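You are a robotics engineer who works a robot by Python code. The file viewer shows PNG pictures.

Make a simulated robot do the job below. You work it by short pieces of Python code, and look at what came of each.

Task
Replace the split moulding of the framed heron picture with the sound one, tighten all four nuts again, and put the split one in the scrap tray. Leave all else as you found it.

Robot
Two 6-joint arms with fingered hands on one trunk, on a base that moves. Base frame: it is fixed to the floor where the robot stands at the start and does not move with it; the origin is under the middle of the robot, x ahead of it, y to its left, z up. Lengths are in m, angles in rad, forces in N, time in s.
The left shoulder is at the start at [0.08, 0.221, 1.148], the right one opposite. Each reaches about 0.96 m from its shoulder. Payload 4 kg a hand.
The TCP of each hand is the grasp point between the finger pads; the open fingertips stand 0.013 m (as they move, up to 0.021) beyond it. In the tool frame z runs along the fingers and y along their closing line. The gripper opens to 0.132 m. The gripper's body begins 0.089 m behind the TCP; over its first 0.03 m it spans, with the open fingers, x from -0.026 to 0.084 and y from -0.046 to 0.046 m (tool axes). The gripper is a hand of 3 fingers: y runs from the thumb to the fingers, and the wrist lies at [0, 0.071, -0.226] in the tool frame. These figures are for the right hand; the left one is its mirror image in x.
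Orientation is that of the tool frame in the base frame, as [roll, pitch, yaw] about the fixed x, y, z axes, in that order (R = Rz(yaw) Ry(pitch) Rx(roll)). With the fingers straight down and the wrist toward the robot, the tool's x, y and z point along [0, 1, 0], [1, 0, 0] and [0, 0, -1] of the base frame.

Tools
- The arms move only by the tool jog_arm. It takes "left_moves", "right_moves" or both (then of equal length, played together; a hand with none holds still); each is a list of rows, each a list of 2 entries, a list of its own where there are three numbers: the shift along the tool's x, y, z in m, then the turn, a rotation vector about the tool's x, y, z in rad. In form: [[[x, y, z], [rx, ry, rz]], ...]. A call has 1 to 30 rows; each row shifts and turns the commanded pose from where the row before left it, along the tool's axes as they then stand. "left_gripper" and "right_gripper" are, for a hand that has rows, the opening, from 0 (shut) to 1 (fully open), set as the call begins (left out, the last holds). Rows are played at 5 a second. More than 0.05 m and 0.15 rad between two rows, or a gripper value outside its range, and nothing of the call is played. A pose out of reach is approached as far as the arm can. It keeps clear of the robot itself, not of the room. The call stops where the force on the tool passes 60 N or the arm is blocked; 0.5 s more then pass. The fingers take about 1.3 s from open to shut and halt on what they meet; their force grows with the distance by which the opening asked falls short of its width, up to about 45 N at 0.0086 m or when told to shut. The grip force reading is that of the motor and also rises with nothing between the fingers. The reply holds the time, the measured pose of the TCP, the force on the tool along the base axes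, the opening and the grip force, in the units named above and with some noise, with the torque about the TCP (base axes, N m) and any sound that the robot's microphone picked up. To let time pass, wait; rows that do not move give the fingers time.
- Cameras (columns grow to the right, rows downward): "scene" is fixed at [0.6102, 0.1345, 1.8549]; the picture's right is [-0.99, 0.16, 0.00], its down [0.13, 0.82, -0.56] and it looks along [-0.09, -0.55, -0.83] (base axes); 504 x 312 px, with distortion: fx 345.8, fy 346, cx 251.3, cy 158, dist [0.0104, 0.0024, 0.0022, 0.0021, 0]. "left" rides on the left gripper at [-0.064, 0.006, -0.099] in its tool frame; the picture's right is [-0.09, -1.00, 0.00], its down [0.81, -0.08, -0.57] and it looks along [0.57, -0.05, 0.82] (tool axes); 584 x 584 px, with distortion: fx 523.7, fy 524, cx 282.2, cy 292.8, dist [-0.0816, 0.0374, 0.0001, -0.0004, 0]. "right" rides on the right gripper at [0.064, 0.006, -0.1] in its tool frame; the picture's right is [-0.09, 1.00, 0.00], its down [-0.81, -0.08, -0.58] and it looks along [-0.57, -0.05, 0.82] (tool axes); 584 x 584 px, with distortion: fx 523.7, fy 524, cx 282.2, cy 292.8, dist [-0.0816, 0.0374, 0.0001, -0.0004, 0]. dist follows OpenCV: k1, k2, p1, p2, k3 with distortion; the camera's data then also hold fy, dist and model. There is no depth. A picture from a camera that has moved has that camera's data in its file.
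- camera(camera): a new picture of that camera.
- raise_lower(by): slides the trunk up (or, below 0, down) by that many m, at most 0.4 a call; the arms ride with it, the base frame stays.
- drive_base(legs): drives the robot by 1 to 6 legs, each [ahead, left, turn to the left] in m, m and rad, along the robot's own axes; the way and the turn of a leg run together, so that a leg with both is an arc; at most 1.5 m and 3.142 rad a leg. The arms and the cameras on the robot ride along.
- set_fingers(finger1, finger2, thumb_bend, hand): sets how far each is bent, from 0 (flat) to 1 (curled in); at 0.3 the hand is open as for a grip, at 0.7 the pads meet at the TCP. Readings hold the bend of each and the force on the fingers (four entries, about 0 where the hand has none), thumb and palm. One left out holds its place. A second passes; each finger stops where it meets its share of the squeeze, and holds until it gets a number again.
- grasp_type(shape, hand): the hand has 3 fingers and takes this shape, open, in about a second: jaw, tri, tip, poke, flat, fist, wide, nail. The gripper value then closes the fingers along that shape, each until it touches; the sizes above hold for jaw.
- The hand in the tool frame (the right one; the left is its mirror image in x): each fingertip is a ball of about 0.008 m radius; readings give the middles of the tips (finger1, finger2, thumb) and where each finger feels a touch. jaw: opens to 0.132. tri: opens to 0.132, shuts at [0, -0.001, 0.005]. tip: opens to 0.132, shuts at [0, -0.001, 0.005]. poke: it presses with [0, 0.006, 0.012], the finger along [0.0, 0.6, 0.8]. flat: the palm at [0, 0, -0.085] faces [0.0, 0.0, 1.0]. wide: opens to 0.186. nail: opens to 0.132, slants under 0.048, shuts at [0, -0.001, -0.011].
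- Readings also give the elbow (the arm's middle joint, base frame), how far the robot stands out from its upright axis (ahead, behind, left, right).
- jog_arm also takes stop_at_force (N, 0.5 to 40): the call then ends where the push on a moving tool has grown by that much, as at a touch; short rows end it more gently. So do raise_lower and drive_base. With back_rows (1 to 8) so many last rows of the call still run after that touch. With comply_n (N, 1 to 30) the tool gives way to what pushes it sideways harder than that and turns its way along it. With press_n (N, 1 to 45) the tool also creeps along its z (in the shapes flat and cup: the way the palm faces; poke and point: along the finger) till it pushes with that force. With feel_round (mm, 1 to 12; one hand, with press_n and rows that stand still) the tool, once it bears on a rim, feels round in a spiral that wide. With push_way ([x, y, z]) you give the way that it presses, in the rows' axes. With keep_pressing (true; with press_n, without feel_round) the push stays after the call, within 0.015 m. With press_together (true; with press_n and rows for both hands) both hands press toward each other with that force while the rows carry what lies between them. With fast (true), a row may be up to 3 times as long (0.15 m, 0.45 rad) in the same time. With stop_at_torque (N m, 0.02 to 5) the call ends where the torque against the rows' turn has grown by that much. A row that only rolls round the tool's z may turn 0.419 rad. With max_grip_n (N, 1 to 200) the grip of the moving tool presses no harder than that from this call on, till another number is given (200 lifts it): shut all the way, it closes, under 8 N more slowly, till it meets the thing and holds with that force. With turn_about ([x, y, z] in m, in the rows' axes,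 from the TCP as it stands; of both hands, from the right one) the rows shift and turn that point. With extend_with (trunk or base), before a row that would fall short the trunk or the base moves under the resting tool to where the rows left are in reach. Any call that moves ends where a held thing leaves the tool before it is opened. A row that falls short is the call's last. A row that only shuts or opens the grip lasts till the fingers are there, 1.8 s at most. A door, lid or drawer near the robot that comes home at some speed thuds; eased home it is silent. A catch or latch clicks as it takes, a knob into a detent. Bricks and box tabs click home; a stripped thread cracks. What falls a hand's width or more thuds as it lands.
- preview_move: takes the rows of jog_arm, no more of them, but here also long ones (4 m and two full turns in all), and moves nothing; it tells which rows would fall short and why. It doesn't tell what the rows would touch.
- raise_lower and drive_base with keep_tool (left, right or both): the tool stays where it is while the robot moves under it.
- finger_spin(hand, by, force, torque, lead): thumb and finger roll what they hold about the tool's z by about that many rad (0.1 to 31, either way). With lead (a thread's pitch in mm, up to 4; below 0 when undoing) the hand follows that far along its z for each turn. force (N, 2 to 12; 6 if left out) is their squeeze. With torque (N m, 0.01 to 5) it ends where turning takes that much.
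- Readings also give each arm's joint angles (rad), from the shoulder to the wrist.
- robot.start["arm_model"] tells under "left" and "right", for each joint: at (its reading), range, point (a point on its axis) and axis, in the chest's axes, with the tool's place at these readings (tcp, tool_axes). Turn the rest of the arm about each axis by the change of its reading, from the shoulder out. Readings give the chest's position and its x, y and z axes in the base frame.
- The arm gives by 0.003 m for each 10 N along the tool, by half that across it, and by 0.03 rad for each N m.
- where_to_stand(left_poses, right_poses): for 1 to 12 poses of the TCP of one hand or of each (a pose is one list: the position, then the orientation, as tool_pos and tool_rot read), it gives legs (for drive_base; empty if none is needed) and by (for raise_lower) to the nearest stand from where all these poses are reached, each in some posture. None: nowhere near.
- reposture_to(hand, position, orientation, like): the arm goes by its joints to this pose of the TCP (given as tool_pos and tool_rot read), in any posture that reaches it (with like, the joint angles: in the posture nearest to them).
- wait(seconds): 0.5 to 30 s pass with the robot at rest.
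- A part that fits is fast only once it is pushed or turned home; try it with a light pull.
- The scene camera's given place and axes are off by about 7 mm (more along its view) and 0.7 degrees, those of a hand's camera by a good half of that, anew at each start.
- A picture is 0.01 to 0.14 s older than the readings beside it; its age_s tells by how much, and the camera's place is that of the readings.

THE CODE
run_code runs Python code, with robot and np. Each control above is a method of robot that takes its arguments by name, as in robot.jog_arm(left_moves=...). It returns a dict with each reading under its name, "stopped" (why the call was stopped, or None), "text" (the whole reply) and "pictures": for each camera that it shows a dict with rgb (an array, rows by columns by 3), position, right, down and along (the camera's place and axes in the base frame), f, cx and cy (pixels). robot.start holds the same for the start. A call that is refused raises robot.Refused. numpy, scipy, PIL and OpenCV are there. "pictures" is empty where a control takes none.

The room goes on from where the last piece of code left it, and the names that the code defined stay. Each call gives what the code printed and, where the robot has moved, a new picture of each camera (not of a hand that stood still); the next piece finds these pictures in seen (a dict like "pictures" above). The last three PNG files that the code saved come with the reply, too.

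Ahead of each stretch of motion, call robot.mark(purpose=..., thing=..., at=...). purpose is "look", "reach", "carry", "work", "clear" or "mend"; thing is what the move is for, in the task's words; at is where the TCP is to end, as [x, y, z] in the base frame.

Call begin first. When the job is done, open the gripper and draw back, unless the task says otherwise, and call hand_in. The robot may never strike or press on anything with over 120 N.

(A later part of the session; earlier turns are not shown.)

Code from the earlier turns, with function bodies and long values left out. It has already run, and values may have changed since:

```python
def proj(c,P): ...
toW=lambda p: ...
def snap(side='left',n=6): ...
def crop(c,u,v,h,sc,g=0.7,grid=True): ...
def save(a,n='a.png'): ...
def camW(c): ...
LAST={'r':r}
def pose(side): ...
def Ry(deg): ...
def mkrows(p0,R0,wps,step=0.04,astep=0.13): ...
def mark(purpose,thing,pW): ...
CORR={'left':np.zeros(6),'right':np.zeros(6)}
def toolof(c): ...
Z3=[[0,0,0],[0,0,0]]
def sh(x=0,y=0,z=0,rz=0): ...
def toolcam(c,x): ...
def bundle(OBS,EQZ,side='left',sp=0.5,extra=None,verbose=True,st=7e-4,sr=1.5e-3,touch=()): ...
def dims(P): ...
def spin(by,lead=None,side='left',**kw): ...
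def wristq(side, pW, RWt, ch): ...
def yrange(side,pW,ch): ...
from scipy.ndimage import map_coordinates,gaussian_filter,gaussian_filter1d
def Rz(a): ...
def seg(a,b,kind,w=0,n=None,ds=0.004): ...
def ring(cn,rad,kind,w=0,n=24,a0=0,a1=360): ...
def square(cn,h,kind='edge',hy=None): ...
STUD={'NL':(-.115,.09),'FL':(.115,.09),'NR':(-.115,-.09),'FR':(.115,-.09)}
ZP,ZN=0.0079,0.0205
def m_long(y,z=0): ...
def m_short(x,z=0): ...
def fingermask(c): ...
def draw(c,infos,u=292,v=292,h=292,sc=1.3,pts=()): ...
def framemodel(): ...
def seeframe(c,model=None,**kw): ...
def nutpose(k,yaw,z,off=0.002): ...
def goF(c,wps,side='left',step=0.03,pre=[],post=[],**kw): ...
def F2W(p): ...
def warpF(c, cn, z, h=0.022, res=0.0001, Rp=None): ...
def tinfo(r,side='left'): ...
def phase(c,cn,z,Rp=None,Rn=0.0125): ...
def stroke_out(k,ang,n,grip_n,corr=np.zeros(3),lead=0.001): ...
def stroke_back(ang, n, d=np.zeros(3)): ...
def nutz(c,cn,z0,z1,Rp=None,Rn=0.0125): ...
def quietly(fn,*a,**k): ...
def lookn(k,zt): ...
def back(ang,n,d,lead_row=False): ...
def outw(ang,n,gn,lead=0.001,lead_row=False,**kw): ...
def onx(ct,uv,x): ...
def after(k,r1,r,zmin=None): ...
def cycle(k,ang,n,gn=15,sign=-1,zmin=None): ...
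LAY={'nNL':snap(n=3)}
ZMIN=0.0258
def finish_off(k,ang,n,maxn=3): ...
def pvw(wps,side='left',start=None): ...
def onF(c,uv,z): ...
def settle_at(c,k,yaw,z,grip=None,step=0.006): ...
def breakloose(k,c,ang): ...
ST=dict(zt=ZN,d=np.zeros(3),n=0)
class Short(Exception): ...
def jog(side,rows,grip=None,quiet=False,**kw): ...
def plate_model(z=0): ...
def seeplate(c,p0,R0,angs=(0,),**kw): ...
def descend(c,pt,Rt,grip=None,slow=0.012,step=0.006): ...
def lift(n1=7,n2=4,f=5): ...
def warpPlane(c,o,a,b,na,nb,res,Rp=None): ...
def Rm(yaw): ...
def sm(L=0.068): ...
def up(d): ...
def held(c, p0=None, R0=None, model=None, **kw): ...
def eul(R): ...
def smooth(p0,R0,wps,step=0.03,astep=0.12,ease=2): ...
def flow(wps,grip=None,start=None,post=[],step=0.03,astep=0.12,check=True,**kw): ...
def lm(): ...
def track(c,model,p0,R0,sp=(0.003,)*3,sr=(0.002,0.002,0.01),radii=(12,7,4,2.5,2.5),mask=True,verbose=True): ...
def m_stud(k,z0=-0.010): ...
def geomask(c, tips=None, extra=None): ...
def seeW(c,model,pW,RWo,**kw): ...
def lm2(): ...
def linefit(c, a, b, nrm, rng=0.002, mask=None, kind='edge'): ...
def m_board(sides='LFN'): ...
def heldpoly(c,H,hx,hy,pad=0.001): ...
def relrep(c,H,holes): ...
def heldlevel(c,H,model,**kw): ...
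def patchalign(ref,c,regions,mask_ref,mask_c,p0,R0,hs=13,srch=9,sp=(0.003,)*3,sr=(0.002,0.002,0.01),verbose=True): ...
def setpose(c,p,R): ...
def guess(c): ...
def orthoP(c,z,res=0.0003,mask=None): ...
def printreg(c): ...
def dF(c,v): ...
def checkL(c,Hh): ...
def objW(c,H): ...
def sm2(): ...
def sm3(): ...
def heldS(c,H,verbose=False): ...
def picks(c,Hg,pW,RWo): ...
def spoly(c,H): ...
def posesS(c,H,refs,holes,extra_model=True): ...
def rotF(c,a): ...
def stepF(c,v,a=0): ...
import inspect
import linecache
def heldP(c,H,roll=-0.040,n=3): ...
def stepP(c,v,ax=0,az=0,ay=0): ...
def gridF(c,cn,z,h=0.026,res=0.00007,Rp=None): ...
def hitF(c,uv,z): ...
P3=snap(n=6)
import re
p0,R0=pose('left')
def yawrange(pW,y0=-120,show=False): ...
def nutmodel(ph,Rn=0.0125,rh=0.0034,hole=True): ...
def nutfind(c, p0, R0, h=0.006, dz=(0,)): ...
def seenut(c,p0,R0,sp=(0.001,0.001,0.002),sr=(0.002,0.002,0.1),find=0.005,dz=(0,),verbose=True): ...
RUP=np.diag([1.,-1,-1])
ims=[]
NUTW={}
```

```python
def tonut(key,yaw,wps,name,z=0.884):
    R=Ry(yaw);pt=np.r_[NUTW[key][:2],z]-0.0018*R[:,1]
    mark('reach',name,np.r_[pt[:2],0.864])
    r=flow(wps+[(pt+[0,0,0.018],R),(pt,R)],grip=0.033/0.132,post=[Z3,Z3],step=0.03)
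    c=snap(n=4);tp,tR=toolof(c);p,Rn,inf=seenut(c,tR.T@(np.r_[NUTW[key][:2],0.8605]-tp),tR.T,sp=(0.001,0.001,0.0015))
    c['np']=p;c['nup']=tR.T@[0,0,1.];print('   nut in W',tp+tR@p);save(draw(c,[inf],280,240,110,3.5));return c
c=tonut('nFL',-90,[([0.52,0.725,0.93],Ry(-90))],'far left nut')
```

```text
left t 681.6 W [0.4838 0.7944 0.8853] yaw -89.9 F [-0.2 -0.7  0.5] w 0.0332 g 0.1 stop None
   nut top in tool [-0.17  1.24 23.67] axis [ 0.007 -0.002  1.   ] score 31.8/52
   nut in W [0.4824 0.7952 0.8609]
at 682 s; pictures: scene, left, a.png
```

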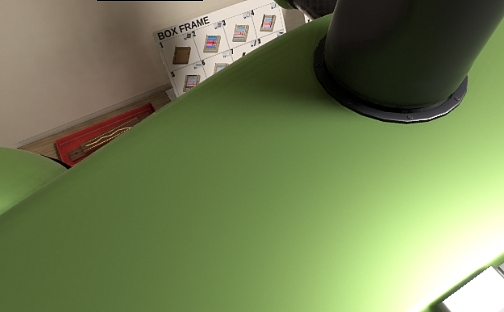

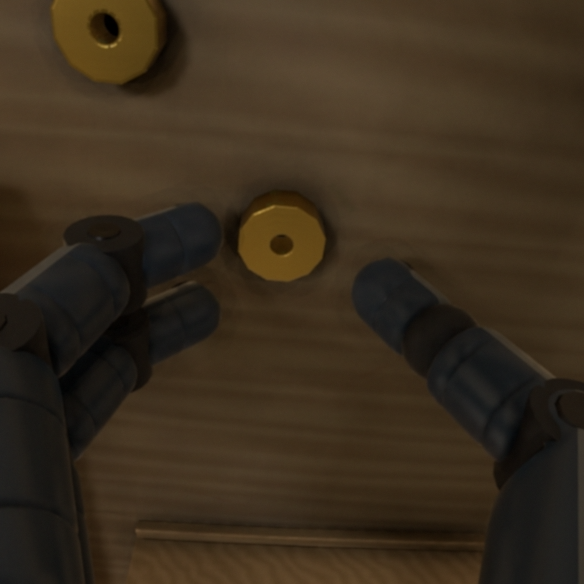

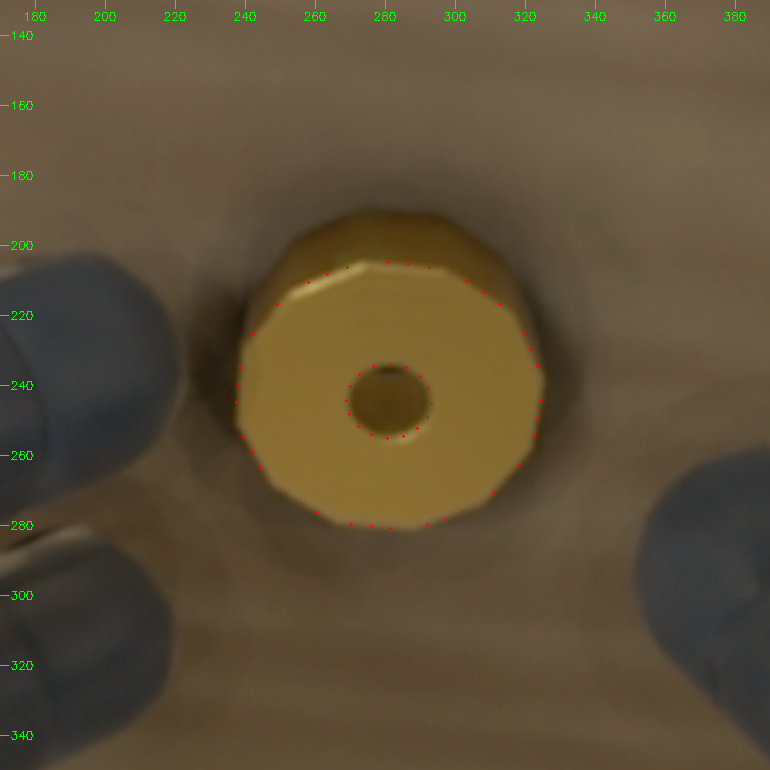

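```python
def picknut(c,name,k):
    e=c['np']-np.array([0,0.0018,0.0030]);dn=-c['nup']
    fine=0.003;d=e-dn*fine;n=3
    rows=[sh(*(d*f)) for f in (0.4,0.35,0.25)]+[sh(*(dn*0.001))]*4
    r=jog('left',rows,stop_at_force=1.5);tinfo(r)
    r=jog('left',[Z3],grip=0.0,max_grip_n=9);tinfo(r)
    mark('carry',name,F2W(np.r_[STUD[k],0.028]))
    r=jog('left',[sh(z=-0.003),sh(z=-0.006),sh(z=-0.008),Z3]);tinfo(r)
    c=snap(n=4);p,R,inf=seenut(c,[0,0.0018,0.003],RUP,sr=(0.1,0.1,0.1),find=0.003);save(draw(c,[inf],276,288,110,3.5));return p,R
HN=picknut(c,'far left nut','FL')
```

```text
left t 683.9 W [0.4846 0.797  0.8649] yaw -90.0 F [-0.   0.2 -0.8] w 0.0332 g 0.0 stop stopped in row 7 (left hand): the force on the tool changed by as much as w
    tips [[-0.0116, 0.0232, 0.0055], [0.0119, 0.024, 0.0052], [0.0001, -0.0267, 0.0044]] F [0.0, 0.1, 0.1, 0.0, 0.1, 0.1] touch None T [-0.02  0.02 -0.01]
left t 685.4 W [0.4849 0.7949 0.8631] yaw -90.0 F [ 0.4 -0.4  0.1] w 0.017 g 6.2 stop None
    tips [[-0.0117, 0.0171, 0.0046], [0.0115, 0.0162, 0.005], [-0.0001, -0.0179, 0.004]] F [2.8, 2.1, 0.1, 0.0, 5.1, 0.1] touch [[-0.0072, 0.0134, 0.0052], [0.0078, 0.0113, 0.0045], [0.0001, -0.0094, 0.0047]] T [ 0.02 -0.03  0.03]
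left t 686.7 W [0.4838 0.7948 0.882 ] yaw -90.0 F [-0.5 -0.   0. ] w 0.0163 g 7.9 stop None
    tips [[-0.0122, 0.0154, 0.0049], [0.0122, 0.0157, 0.0047], [0.0002, -0.016, 0.0029]] F [3.8, 3.8, 0.1, 0.0, 6.8, 0.1] touch [[-0.0067, 0.0127, 0.005], [0.0083, 0.0106, 0.0063], [-0.0008, -0.0088, 0.0041]] T [0.   0.   0.03]
   nut top in tool [-0.39  2.28  2.81] axis [ 0.029 -0.027  0.999] score 20.0/38
at 687 s; pictures: scene, left, a.png
```

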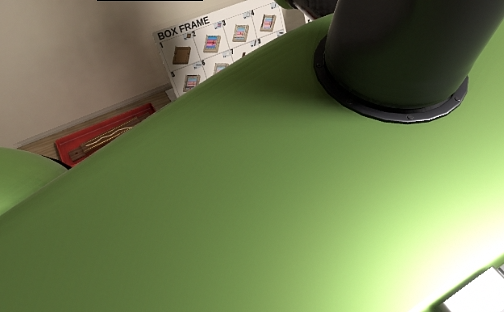

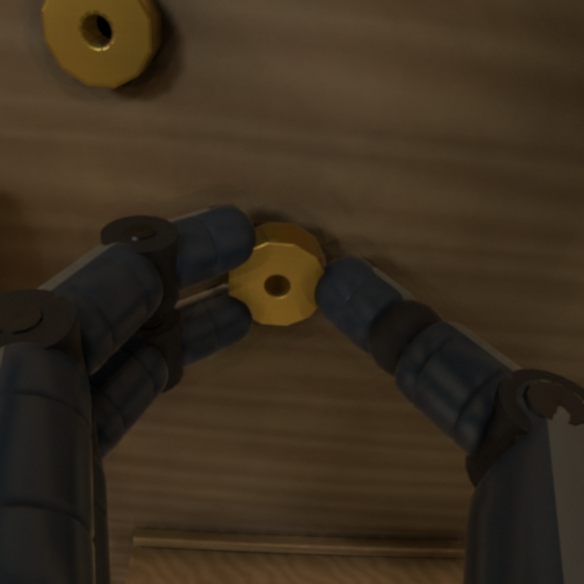

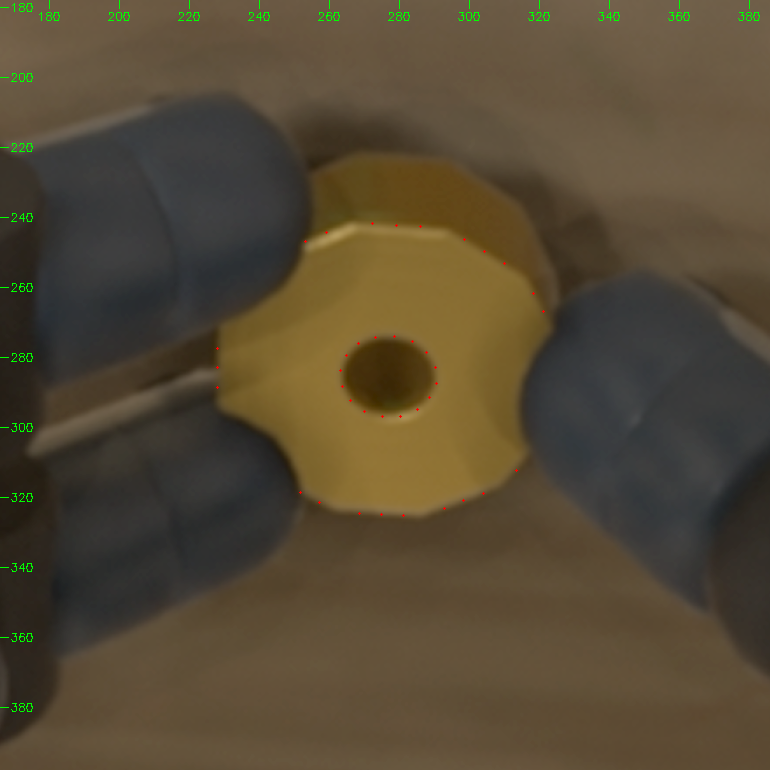

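```python
FR_={'p':np.array([0.5985,0.5940,0.8920]),'R':Rz(np.radians(-0.1))}
def overstud(k,yaw,wps,z=0.040,Rn=None):
    pt,Rt=nutpose(k,yaw,z,off=0.0022)
    r=flow(wps+[(F2W(pt)+[0,0,0.012],FR_['R']@Rt),(F2W(pt),FR_['R']@Rt)],post=[Z3,Z3],step=0.03,astep=0.13)
    return lookstud(k)
def lookstud(k,n=6):
    global HN
    c=snap(n=n);p,R,inf=seeframe(c)
    pn,Rn,infn=seenut(c,HN[0],RUP,sr=(0.1,0.1,0.1),find=0);HN=(pn,Rn)
    top=R.T@(pn-p);ax=R.T@Rn[:,2];c['ntop']=top;c['nax']=ax
    print('   nut top rel. stud',((top-np.r_[STUD[k],0])*1000).round(2),'axis in frame',ax.round(3))
    save(draw(c,[inf,infn],sc=1.5,pts=[p+R@np.r_[STUD[k],z] for z in (0.0099,0.0197)]));return c
c=overstud('FL',-28,[([0.49,0.79,0.92],Ry(-90)),([0.56,0.745,0.953],Ry(-80)),([0.67,0.70,0.955],Ry(-45))])
```

```text
16 left hand would fall short: row 9, 10, 11, 12 (row 9: joint 5 at its end (1 is at the shoulder); short by 0.024 m and 0.122 rad; another posture of the arm reaches the last pose; with extend_with the robot looks for a place from which the rows are in reach)
Traceback (most recent call last):
  File "code158", line 13, in <module>
    c=overstud('FL',-28,[([0.49,0.79,0.92],Ry(-90)),([0.56,0.745,0.953],Ry(-80)),([0.67,0.70,0.955],Ry(-45))])
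  File "code158", line 4, in overstud
    r=flow(wps+[(F2W(pt)+[0,0,0.012],FR_['R']@Rt),(F2W(pt),FR_['R']@Rt)],post=[Z3,Z3],step=0.03,astep=0.13)
  File "code83", line 15, in flow
    if 'every row' not in t: print(len(rows),t);raise Short('preview')
                                                ^^^^^^^^^^^^^^^^^^^^^^
Short: preview
at 687 s; pictures: scene
```

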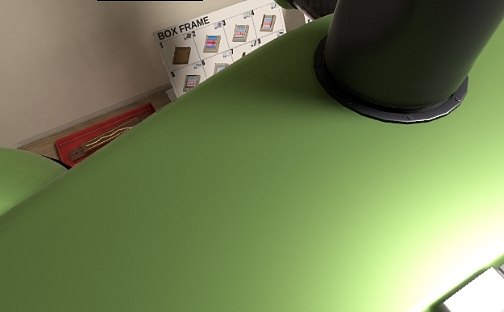

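```python
for z in (0.052,0.046,0.040,0.034,0.028): print(z,yawrange(F2W(np.r_[STUD['FL'],z]),y0=-100))
for p in ([0.56,0.745,0.945],[0.62,0.715,0.945],[0.67,0.70,0.945],[0.69,0.69,0.94]): print(p,yawrange(p,y0=-100))
```

```text
0.052 [-180, -37]
0.046 [-180, -26]
0.04 [-180, 55]
0.034 [-180, 55]
0.028 [-180, 55]
[0.56, 0.745, 0.945] [-174, -60]
[0.62, 0.715, 0.945] [-174, -60]
[0.67, 0.7, 0.945] [-180, -54]
[0.69, 0.69, 0.94] [-180, -48]
at 687 s; pictures: scene
```

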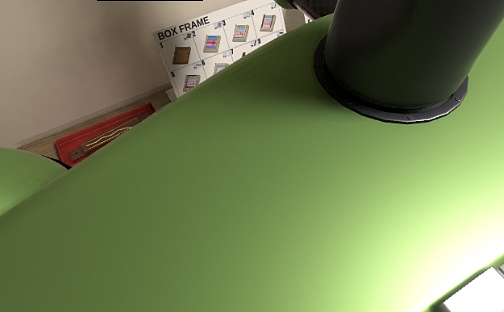

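```python
def overstud(k,yaw,wps,z=0.039,ymid=None):
    pt,Rt=nutpose(k,yaw,z,off=0.0022)
    r=flow(wps+[(F2W(pt)+[0,0,0.009],FR_['R']@Ry(ymid or yaw)),(F2W(pt),FR_['R']@Rt)],post=[Z3,Z3],step=0.03,astep=0.13)
    return lookstud(k)
c=overstud('FL',-30,[([0.49,0.79,0.92],Ry(-90)),([0.56,0.745,0.948],Ry(-84)),([0.67,0.698,0.946],Ry(-66))],ymid=-45)
```

```text
left t 690.8 W [0.7127 0.684  0.9308] yaw -30.5 F [-0.1 -0.2 -0.5] w 0.016 g 9.1 stop None
  track n 56 / 56 inl 56 med 0.1 dx [-1.3  0.  -1.2 -0.1 -0.1 -1.7] sd [0.2 0.4 0.7 2.  2.  3.4]
  frame in W [0.5972 0.594  0.8908] yaw -0.19 | tcp in frame [0.1136 0.0889 0.0381] yaw -30.29
   nut top in tool [-0.03  2.33  2.63] axis [-0.006  0.01   1.   ] score 12.0/34
   nut top rel. stud [ 0.62 -2.25 35.47] axis in frame [-0.001  0.009  1.   ]
at 691 s; pictures: scene, left, a.png
```

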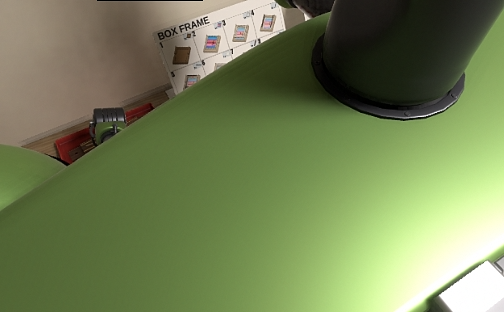

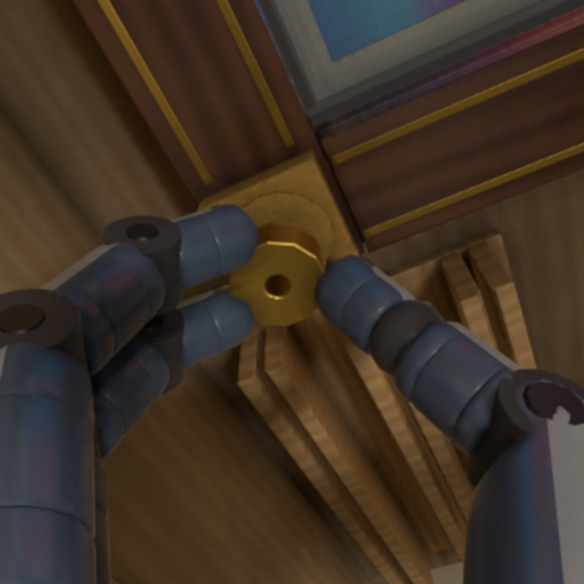

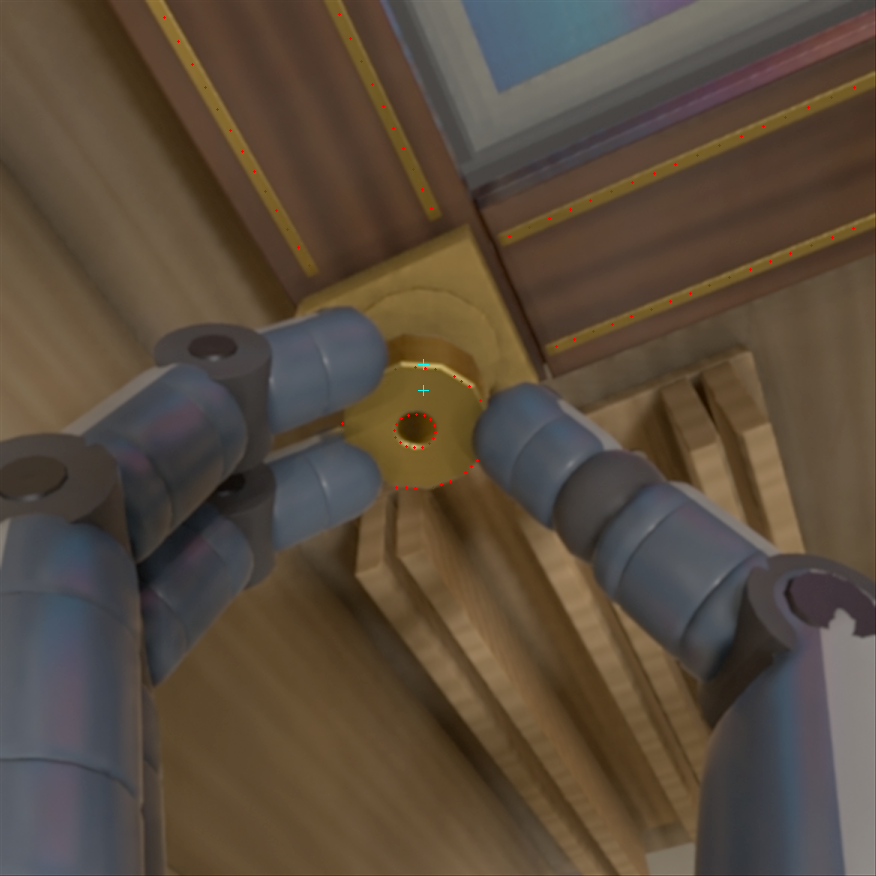

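```python
SOFF={'FL':np.array([-0.0003,-0.0005]),'FR':np.zeros(2),'NL':np.zeros(2),'NR':np.zeros(2)}
def setnut(c,k,name):
    mark('work',name,F2W(np.r_[STUD[k],0.026]))
    e=np.r_[STUD[k]+SOFF[k]-c['ntop'][:2],0];h=c['ntop'][2]-0.0225
    n=int(np.ceil((h-0.002)/0.0012))
    rows=[stepF(c,e+[0,0,-0.001]),stepF(c,[0,0,-0.001])]+[stepF(c,[0,0,-0.0012])]*n
    r=jog('left',rows,stop_at_force=2);tinfo(r)
    return lookstud(k)
c=setnut(c,'FL','far left nut')
```

```text
left t 692.7 W [0.7115 0.6864 0.9264] yaw -30.5 F [0.  1.2 0.5] w 0.0165 g 9.0 stop stopped in row 7 (left hand): the force on the tool changed by as much as w
    tips [[-0.0122, 0.0154, 0.0049], [0.0116, 0.0153, 0.0043], [0.0002, -0.016, 0.0029]] F [4.9, 5.2, 0.0, 0.0, 8.4, 0.0] touch [[-0.0069, 0.0119, 0.0046], [0.0083, 0.0099, 0.0038], [-0.0011, -0.0085, 0.0043]] T [-0.02 -0.    0.02]
  track n 54 / 54 inl 54 med 0.09 dx [-2.6  1.4  0.2  0.1 -0.1 -0.8] sd [0.2 0.3 0.7 2.  2.  3.5]
  frame in W [0.5959 0.5954 0.8922] yaw -0.15 | tcp in frame [0.1137 0.0911 0.0347] yaw -30.34
   nut top in tool [0.29 2.42 2.6 ] axis [-0.01  -0.008  1.   ] score 13.5/34
   nut top rel. stud [ 0.88  0.17 32.06] axis in frame [0.017 0.003 1.   ]
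at 693 s; pictures: scene, left, a.png
```

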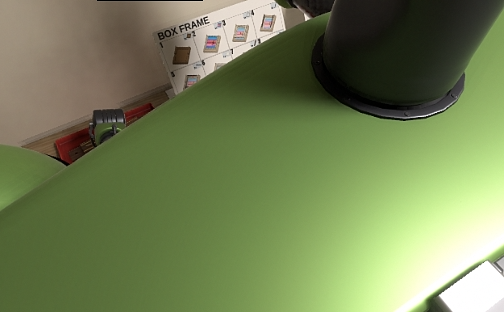

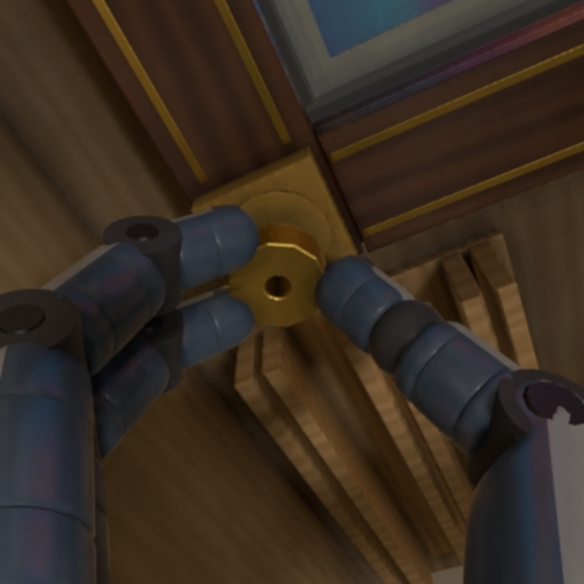

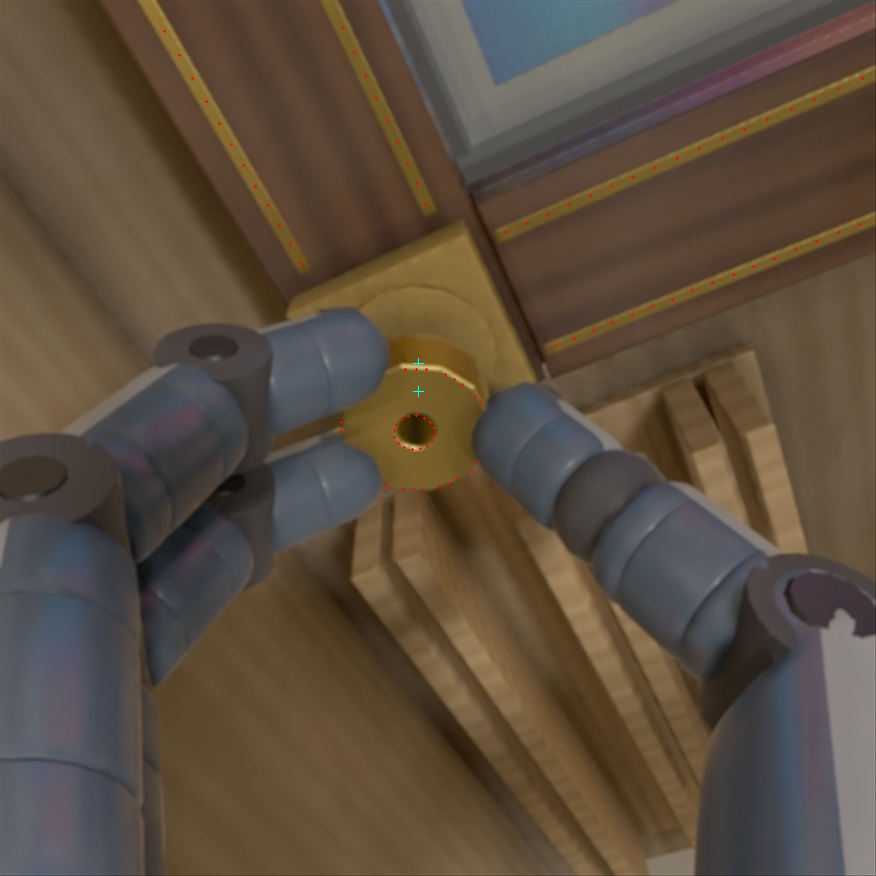

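```python
cP=dict(P3);seeframe(cP,mask=geomask(P3))
c=snap(n=10);seeframe(c)
a=gridF(cP,STUD['FL'],0.0099);b=gridF(c,STUD['FL'],0.0099)
save(np.hstack([a,b]),'a.png')
p,R,inf=seenut(c,HN[0],RUP,sr=(0.1,0.1,0.1),find=0)
p,R,inf=seenut(c,HN[0],RUP,sp=(0.001,0.001,0.0003),sr=(0.01,0.01,0.1),find=0)
save(draw(c,[inf],276,275,65,6),'b.png')
```

```text
track n 80 / 80 inl 80 med 0.07 dx [-0.9  1.  -1.4  0.  -0.2  3.1] sd [0.6 0.1 0.4 2.  1.9 1.3]
  frame in W [0.5976 0.595  0.8906] yaw 0.08 | tcp in frame [0.0296 0.0897 0.    ] yaw -89.92
  track n 54 / 54 inl 54 med 0.08 dx [-2.6  1.4  0.2  0.1 -0.1 -1. ] sd [0.2 0.3 0.7 2.  2.  3.5]
  frame in W [0.5959 0.5954 0.8922] yaw -0.15 | tcp in frame [0.1137 0.0912 0.0346] yaw -30.33
   nut top in tool [0.47 2.39 2.86] axis [-0.007 -0.006  1.   ] score 14.0/34
   nut top in tool [0.35 2.42 2.63] axis [-0.001  0.     1.   ] score 13.2/33
at 693 s; pictures: a.png, b.png
```

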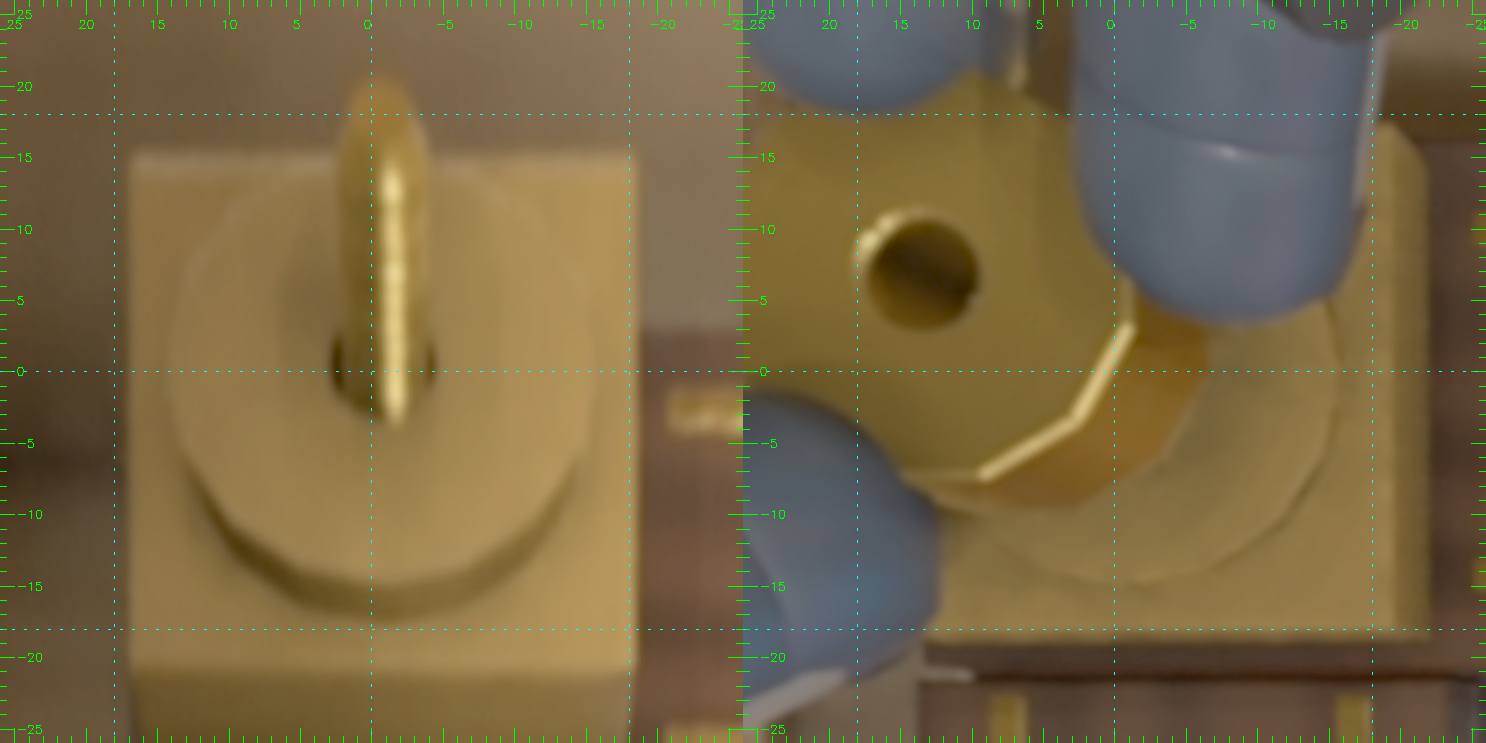

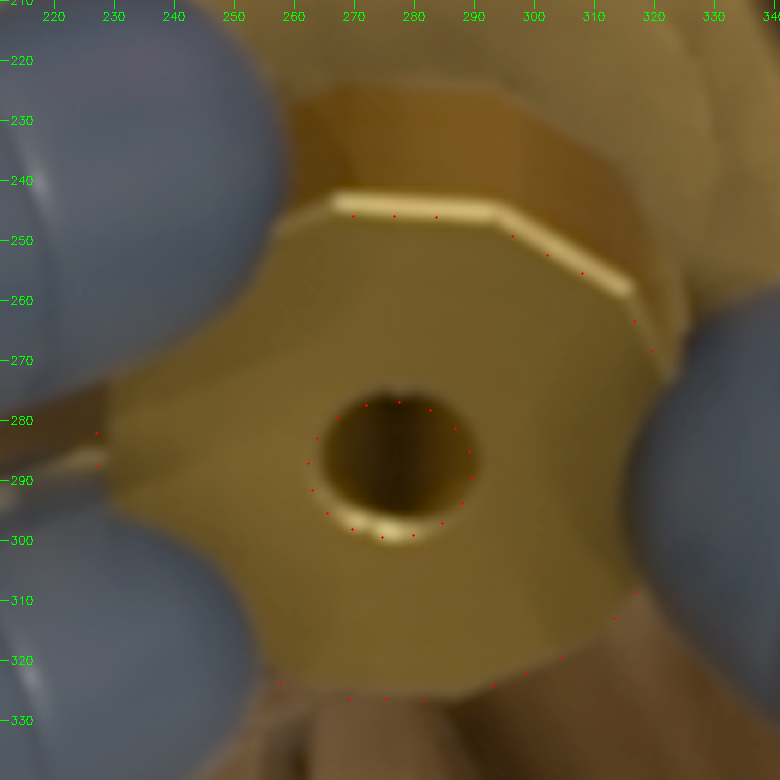

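```python
from scipy.optimize import least_squares
def holec(c,p0):
    # centre of the nut's dark hole, in the tool frame, at the depth p0[2]
    ct=toolcam(c,CORR['left']);g=gaussian_filter(c['rgb'].astype(float).mean(2),0.6);an=np.radians(np.arange(0,360,10.));U=np.c_[np.cos(an),np.sin(an),0*an]
    p=np.array(p0,float);rs=np.arange(0.002,0.0052,0.00005)
    for it in range(3):
        uv=proj(ct,(p+rs[None,:,None]*U[:,None]).reshape(-1,3));pr=map_coordinates(g,[uv[:,1],uv[:,0]],order=1).reshape(len(an),-1)
        out=np.median(pr[:,-6:]);rr=[]
        for q in pr:
            lo=q[:12].min();th=(lo+out)/2;j=np.where(q>th)[0];j=j[j>q[:12].argmin()];rr.append(rs[j[0]] if len(j) else np.nan)
        rr=np.array(rr);ok=np.isfinite(rr)
        s=least_squares(lambda x:(x[0]*U[ok,0]+x[1]*U[ok,1]+x[2]-rr[ok])*1e4,[0,0,0.0033],loss='soft_l1').x;p[:2]+=s[:2]
    return p,s[2]
def lookstud(k,n=6,pic=True):
    global HN
    c=snap(n=n);p,R,inf=seeframe(c)
    pn,rh=holec(c,HN[0]);HN=(pn,HN[1])
    top=R.T@(pn-p);c['ntop']=top
    print('   nut in tool',(pn*1000).round(2),'r %.2f'%(rh*1000),'| top rel. true stud',((top-np.r_[STUD[k]+SOFF[k],0])*1000).round(2))
    if pic:save(draw(c,[inf],276,275,110,3.5,pts=[pn]+[p+R@np.r_[STUD[k]+SOFF[k],z] for z in (0.0099,0.0197)]))
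    return c
SOFF['FL']=np.array([0.0,-0.00085]);HN=(np.array([0,0.002,0.0028]),HN[1])
c=lookstud('FL')
e=np.r_[STUD['FL']+SOFF['FL']-c['ntop'][:2],0]
r=jog('left',[stepF(c,e+[0,0,0.0003])]+[stepF(c,[0,0,-0.001])]*11,stop_at_force=3);tinfo(r)
c=lookstud('FL')
```

```text
track n 54 / 54 inl 54 med 0.08 dx [-2.6  1.4  0.2  0.1 -0.  -1.1] sd [0.2 0.3 0.7 2.  2.  3.4]
  frame in W [0.5959 0.5954 0.8922] yaw -0.16 | tcp in frame [0.1136 0.0912 0.0346] yaw -30.32
   nut in tool [-0.38  2.03  2.8 ] r 3.13 | top rel. true stud [ 0.2   0.66 31.84]
left t 695.1 W [0.7119 0.683  0.9212] yaw -30.5 F [ 0.7  0.6 -0.5] w 0.0147 g 8.6 stop stopped in row 10 (left hand): the force on the tool changed by as much as 
    tips [[-0.0123, 0.0155, 0.0045], [0.0116, 0.0153, 0.0043], [-0.0002, -0.0172, 0.0039]] F [5.4, 4.7, 0.0, 0.0, 7.8, 0.0] touch [[-0.0073, 0.0114, 0.006], [0.0083, 0.0101, 0.0042], [-0.0005, -0.0106, 0.0046]] T [0.   0.   0.01]
  track n 54 / 54 inl 54 med 0.11 dx [-2.5  1.2 -1.5 -0.1 -0.  -2.7] sd [0.2 0.3 0.7 2.  2.  3.5]
  frame in W [0.596  0.5952 0.8905] yaw -0.25 | tcp in frame [0.1125 0.0898 0.0289] yaw -30.37
   nut in tool [-0.79  1.5   2.8 ] r 3.13 | top rel. true stud [-1.61 -0.78 26.12]
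at 695 s; pictures: scene, left, a.png
```

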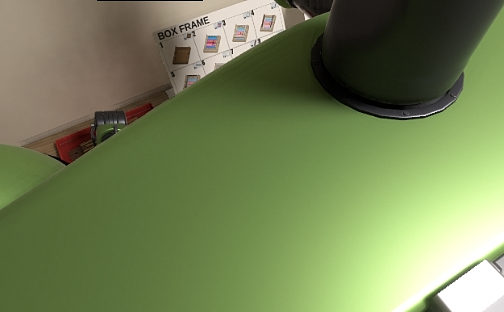

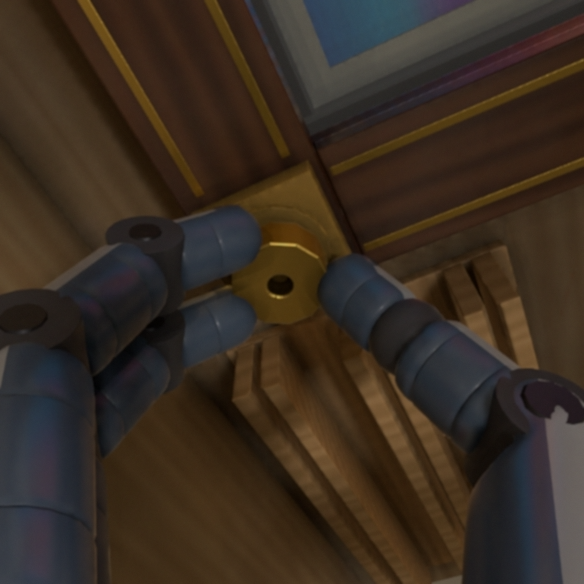

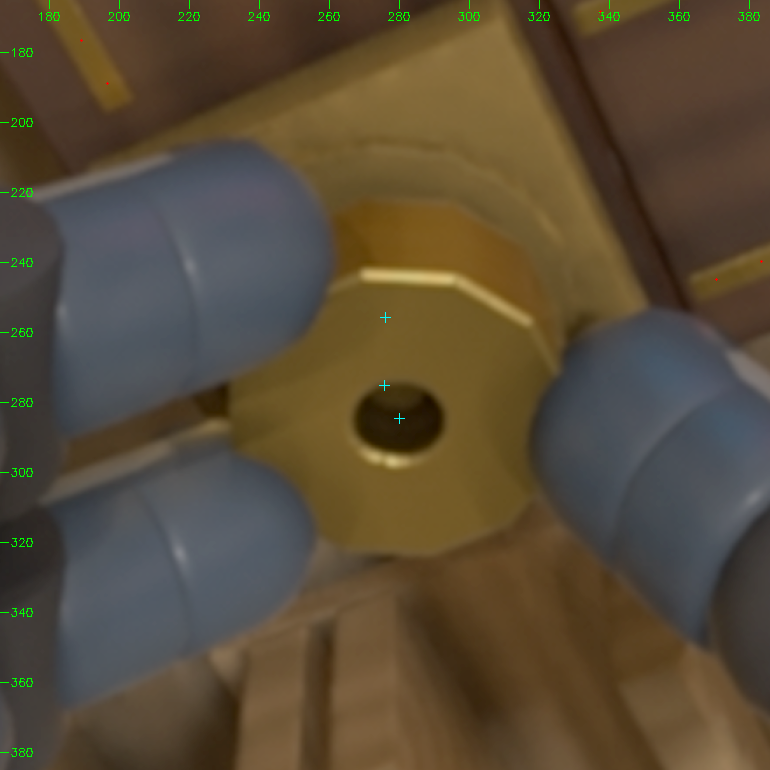

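```python
r1=jog('left',[sh(rz=0.18)]+[sh(rz=0.34)]*7,turn_about=[-0.0004,0.0018,0],press_n=2);tinfo(r1)
c=lookstud('FL')
```

```text
left t 697.3 W [0.7146 0.683  0.9195] yaw -176.9 F [ 0.2 -2.   2.1] w 0.016 g 9.5 stop None
    tips [[-0.0123, 0.0155, 0.0045], [0.012, 0.014, 0.0047], [0.0006, -0.0159, 0.0037]] F [5.2, 6.4, 0.0, 0.0, 9.6, 0.0] touch [[-0.0071, 0.0107, 0.0049], [0.008, 0.0097, 0.0036], [-0.0003, -0.0094, 0.0045]] T [-0.03 -0.03  0.06]
  track n 99 / 123 inl 98 med 0.25 dx [ 0.3  0.9  0.5 -1.2  0.1 -3.6] sd [0.1 0.3 0.4 1.8 2.  2.1]
  frame in W [0.5988 0.5949 0.8925] yaw -0.30 | tcp in frame [0.1156 0.0895 0.0264] yaw -176.53
   nut in tool [-0.08  1.66  2.8 ] r 3.23 | top rel. true stud [-1.01  0.38 23.58]
at 697 s; pictures: scene, left, a.png
```

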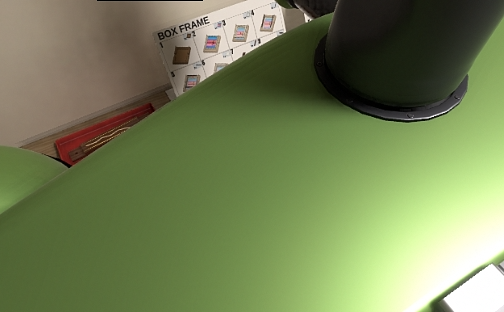

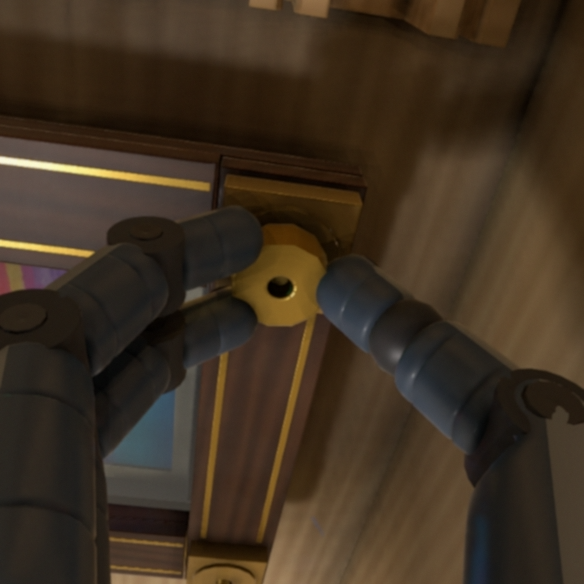

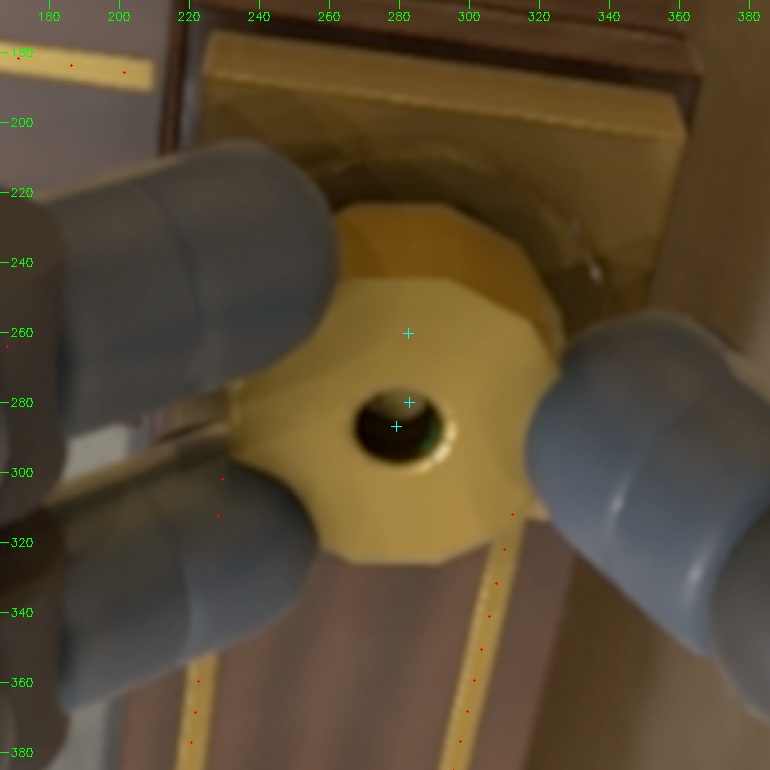

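```python
SOFF['FL']=np.array([-0.0012,-0.001])
def nutsee(k,zt,n=3):
    c=snap(n=n);p,R,inf=quietly(seeframe,c);ct=toolcam(c,CORR['left']);S=STUD[k]+SOFF[k]
    pn,rh=holec(c,p+R@np.r_[S,zt]);pn,rh=holec(c,pn);uv=proj(ct,pn[None])[0]
    zs=np.arange(zt-0.004,zt+0.004,0.00002);A=p+np.c_[np.tile(S,(len(zs),1)),zs]@R.T;j=np.abs(proj(ct,A)[:,1]-uv[1]).argmin()
    ax=A[j].copy();lat=pn[1]-ax[1];ax[1]=pn[1]
    nz=nutz(c,(R.T@(ax-p))[:2],zs[j]-0.0002,zs[j]+0.00025)
    return c,zs[j],ax,lat,nz[2]
def after2(k,r1,r):
    c,zt,ax,lat,ph=nutsee(k,ST['zt']);ST['zt']=zt;ST['c']=c;ST['n']+=1
    ztar=max(ZMIN,zt+0.0015);e=np.array([ax[0],ax[1]-0.002,c['tpF'][2]-ztar])
    ST['d']=np.where(np.abs(e)>0.0004,e*0.45,0)
    print(ST['n'],'t',r['clock'],'w',r1['left_width'],'F',toW(r1['left_ft_force']).round(0),'Tz',r1['left_ft_torque'][2],'| rise %.2f lat %.1f ph %d'%((zt-ZN)*1000,lat*1000,ph),'err',(e*1000).round(1),'fr',c['Wp'][:2].round(3),r1['stopped'] or '',[l for l in r1['text'].split('\n') if 'sound' in l.lower() or 'heard' in l.lower()])
def cyc(k,ang,n,gn=15,**kw):
    r1=outw(ang,n,gn,lead=0,lead_row=True,**kw)
    r=back(-ang,n,ST['d'],lead_row=True);after2(k,r1,r);return r1,r
ST=dict(zt=0.024,d=np.zeros(3),n=0)
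r=back(-2.56,7,[0,0,0.0],lead_row=True);after2('FL',r1,r)
for i in range(2): cyc('FL',2.56,7)
save(crop(ST['c'],276,275,110,3.5))
```

```text
1 t 700.4 w 0.016 F [ 0. -2.  2.] Tz 0.06 | rise 4.16 lat -0.2 ph -11 err [ 0.6  0.1 -0. ] fr [0.597 0.595]  []
2 t 706.1 w 0.0163 F [ 1. -1. -0.] Tz 0.07 | rise 3.82 lat -0.1 ph 7 err [-0.6 -0.7  0.4] fr [0.596 0.594]  []
3 t 711.8 w 0.0147 F [-1.  0.  0.] Tz -0.01 | rise 3.44 lat -0.1 ph -7 err [ 0.5 -0.6  0.2] fr [0.598 0.594]  []
at 712 s; pictures: scene, left, a.png
```

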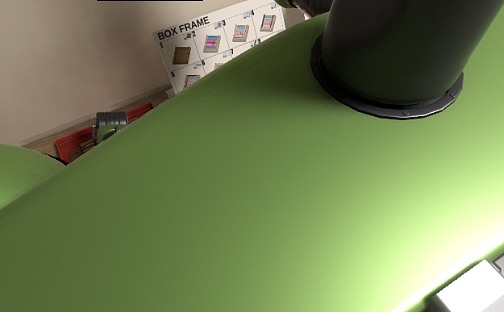

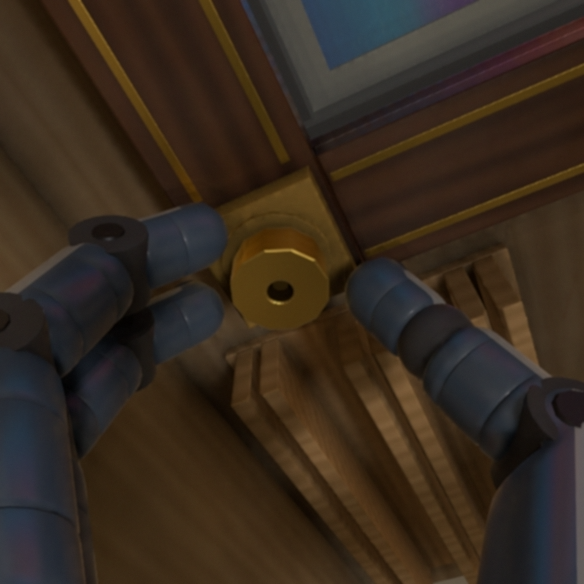

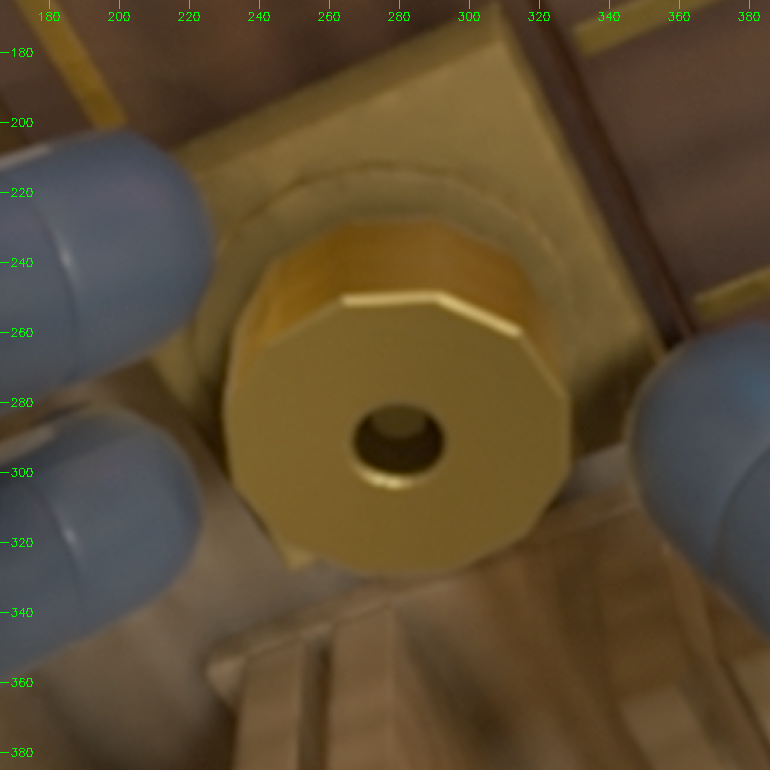

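```python
for i in range(5):
    r1,r=cyc('FL',2.56,7)
    if ST['zt']-ZN<0.0012 or r1['left_ft_torque'][2]<-0.1: break
save(crop(ST['c'],276,275,110,3.5))
```

```text
4 t 718.0 w 0.0176 F [ 1.  2. -1.] Tz 0.01 | rise 3.10 lat -0.2 ph 7 err [ 0.7 -0.4 -0.3] fr [0.597 0.593]  []
5 t 723.7 w 0.0161 F [-0. -1.  0.] Tz 0.03 | rise 2.82 lat -0.1 ph -11 err [-0.  -1.3  0.3] fr [0.596 0.595]  []
6 t 730.1 w 0.016 F [-2.  1. -0.] Tz 0.01 | rise -0.10 lat -3.6 ph 13 err [ 1.6 -0.   0.3] fr [0.599 0.594]  []
at 730 s; pictures: scene, a.png
```

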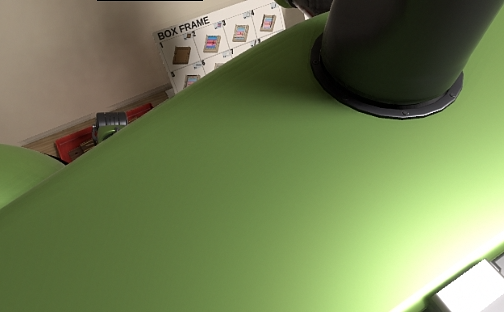

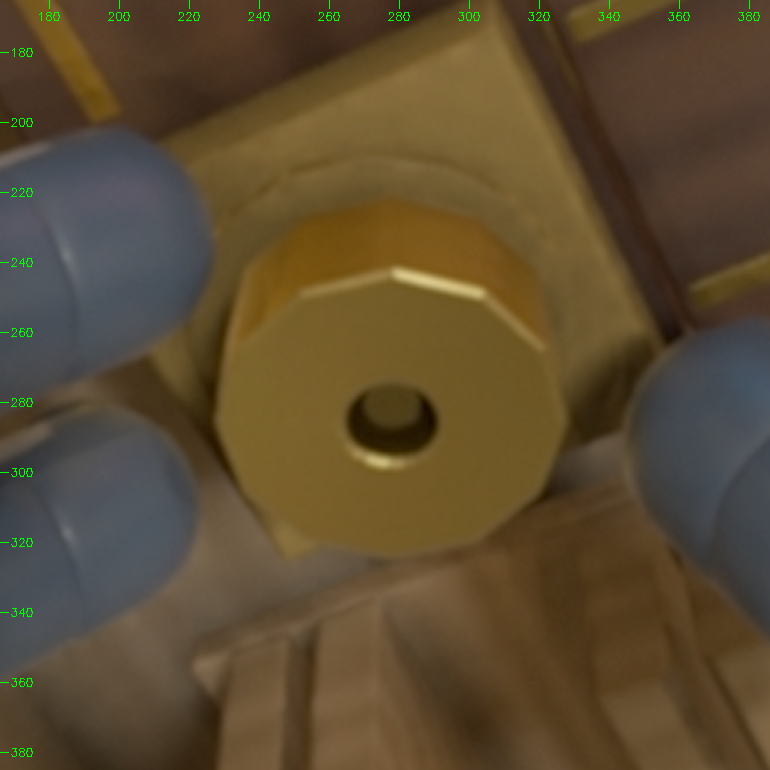

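```python
FR_={'p':np.array([0.5968,0.5945,0.8915]),'R':Rz(np.radians(-0.15))}
def nutsee(k,zt,n=3):
    c=snap(n=n);ct=toolcam(c,CORR['left']);S=STUD[k]+SOFF[k];best=None
    for kw in (dict(radii=(12,7,4,2.5,2.5)),dict(radii=(20,12,7,4,2.5,2.5)),dict(radii=(7,4,2.5,2.5))):
        p,R,inf=quietly(seeframe,c,**kw);sc=(np.abs(inf['e'])<0.5).sum()
        if best is None or sc>best[0]:best=(sc,kw)
    p,R,inf=quietly(seeframe,c,**best[1])
    pn,rh=holec(c,p+R@np.r_[S,zt]);pn,rh=holec(c,pn);uv=proj(ct,pn[None])[0]
    zs=np.arange(zt-0.004,zt+0.004,0.00002);A=p+np.c_[np.tile(S,(len(zs),1)),zs]@R.T;j=np.abs(proj(ct,A)[:,1]-uv[1]).argmin()
    ax=A[j].copy();lat=pn[1]-ax[1];ax[1]=pn[1]
    nz=nutz(c,(R.T@(ax-p))[:2],zs[j]-0.0002,zs[j]+0.00025)
    return c,zs[j],ax,lat,nz[2]
ST['zt']=ZN+0.0024;ST['n']-=1;after2('FL',r1,r)
assert abs(ST['zt']-ZN-0.0024)<0.0006
for i in range(2): r1,r=cyc('FL',2.56,7)
save(crop(ST['c'],276,275,110,3.5))
```

```text
6 t 730.1 w 0.016 F [-2.  1. -0.] Tz 0.01 | rise 2.42 lat -0.1 ph 7 err [-0.5 -0.   0.1] fr [0.595 0.594]  []
7 t 735.8 w 0.0146 F [ 1. -2.  0.] Tz 0.03 | rise 1.96 lat -0.1 ph -11 err [-1.2 -1.  -0.1] fr [0.595 0.593]  []
8 t 742.0 w 0.0163 F [-0. -3.  1.] Tz 0.01 | rise 1.54 lat -0.1 ph -7 err [ 0.5 -0.4  0.8] fr [0.595 0.594]  []
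at 742 s; pictures: scene, a.png
```

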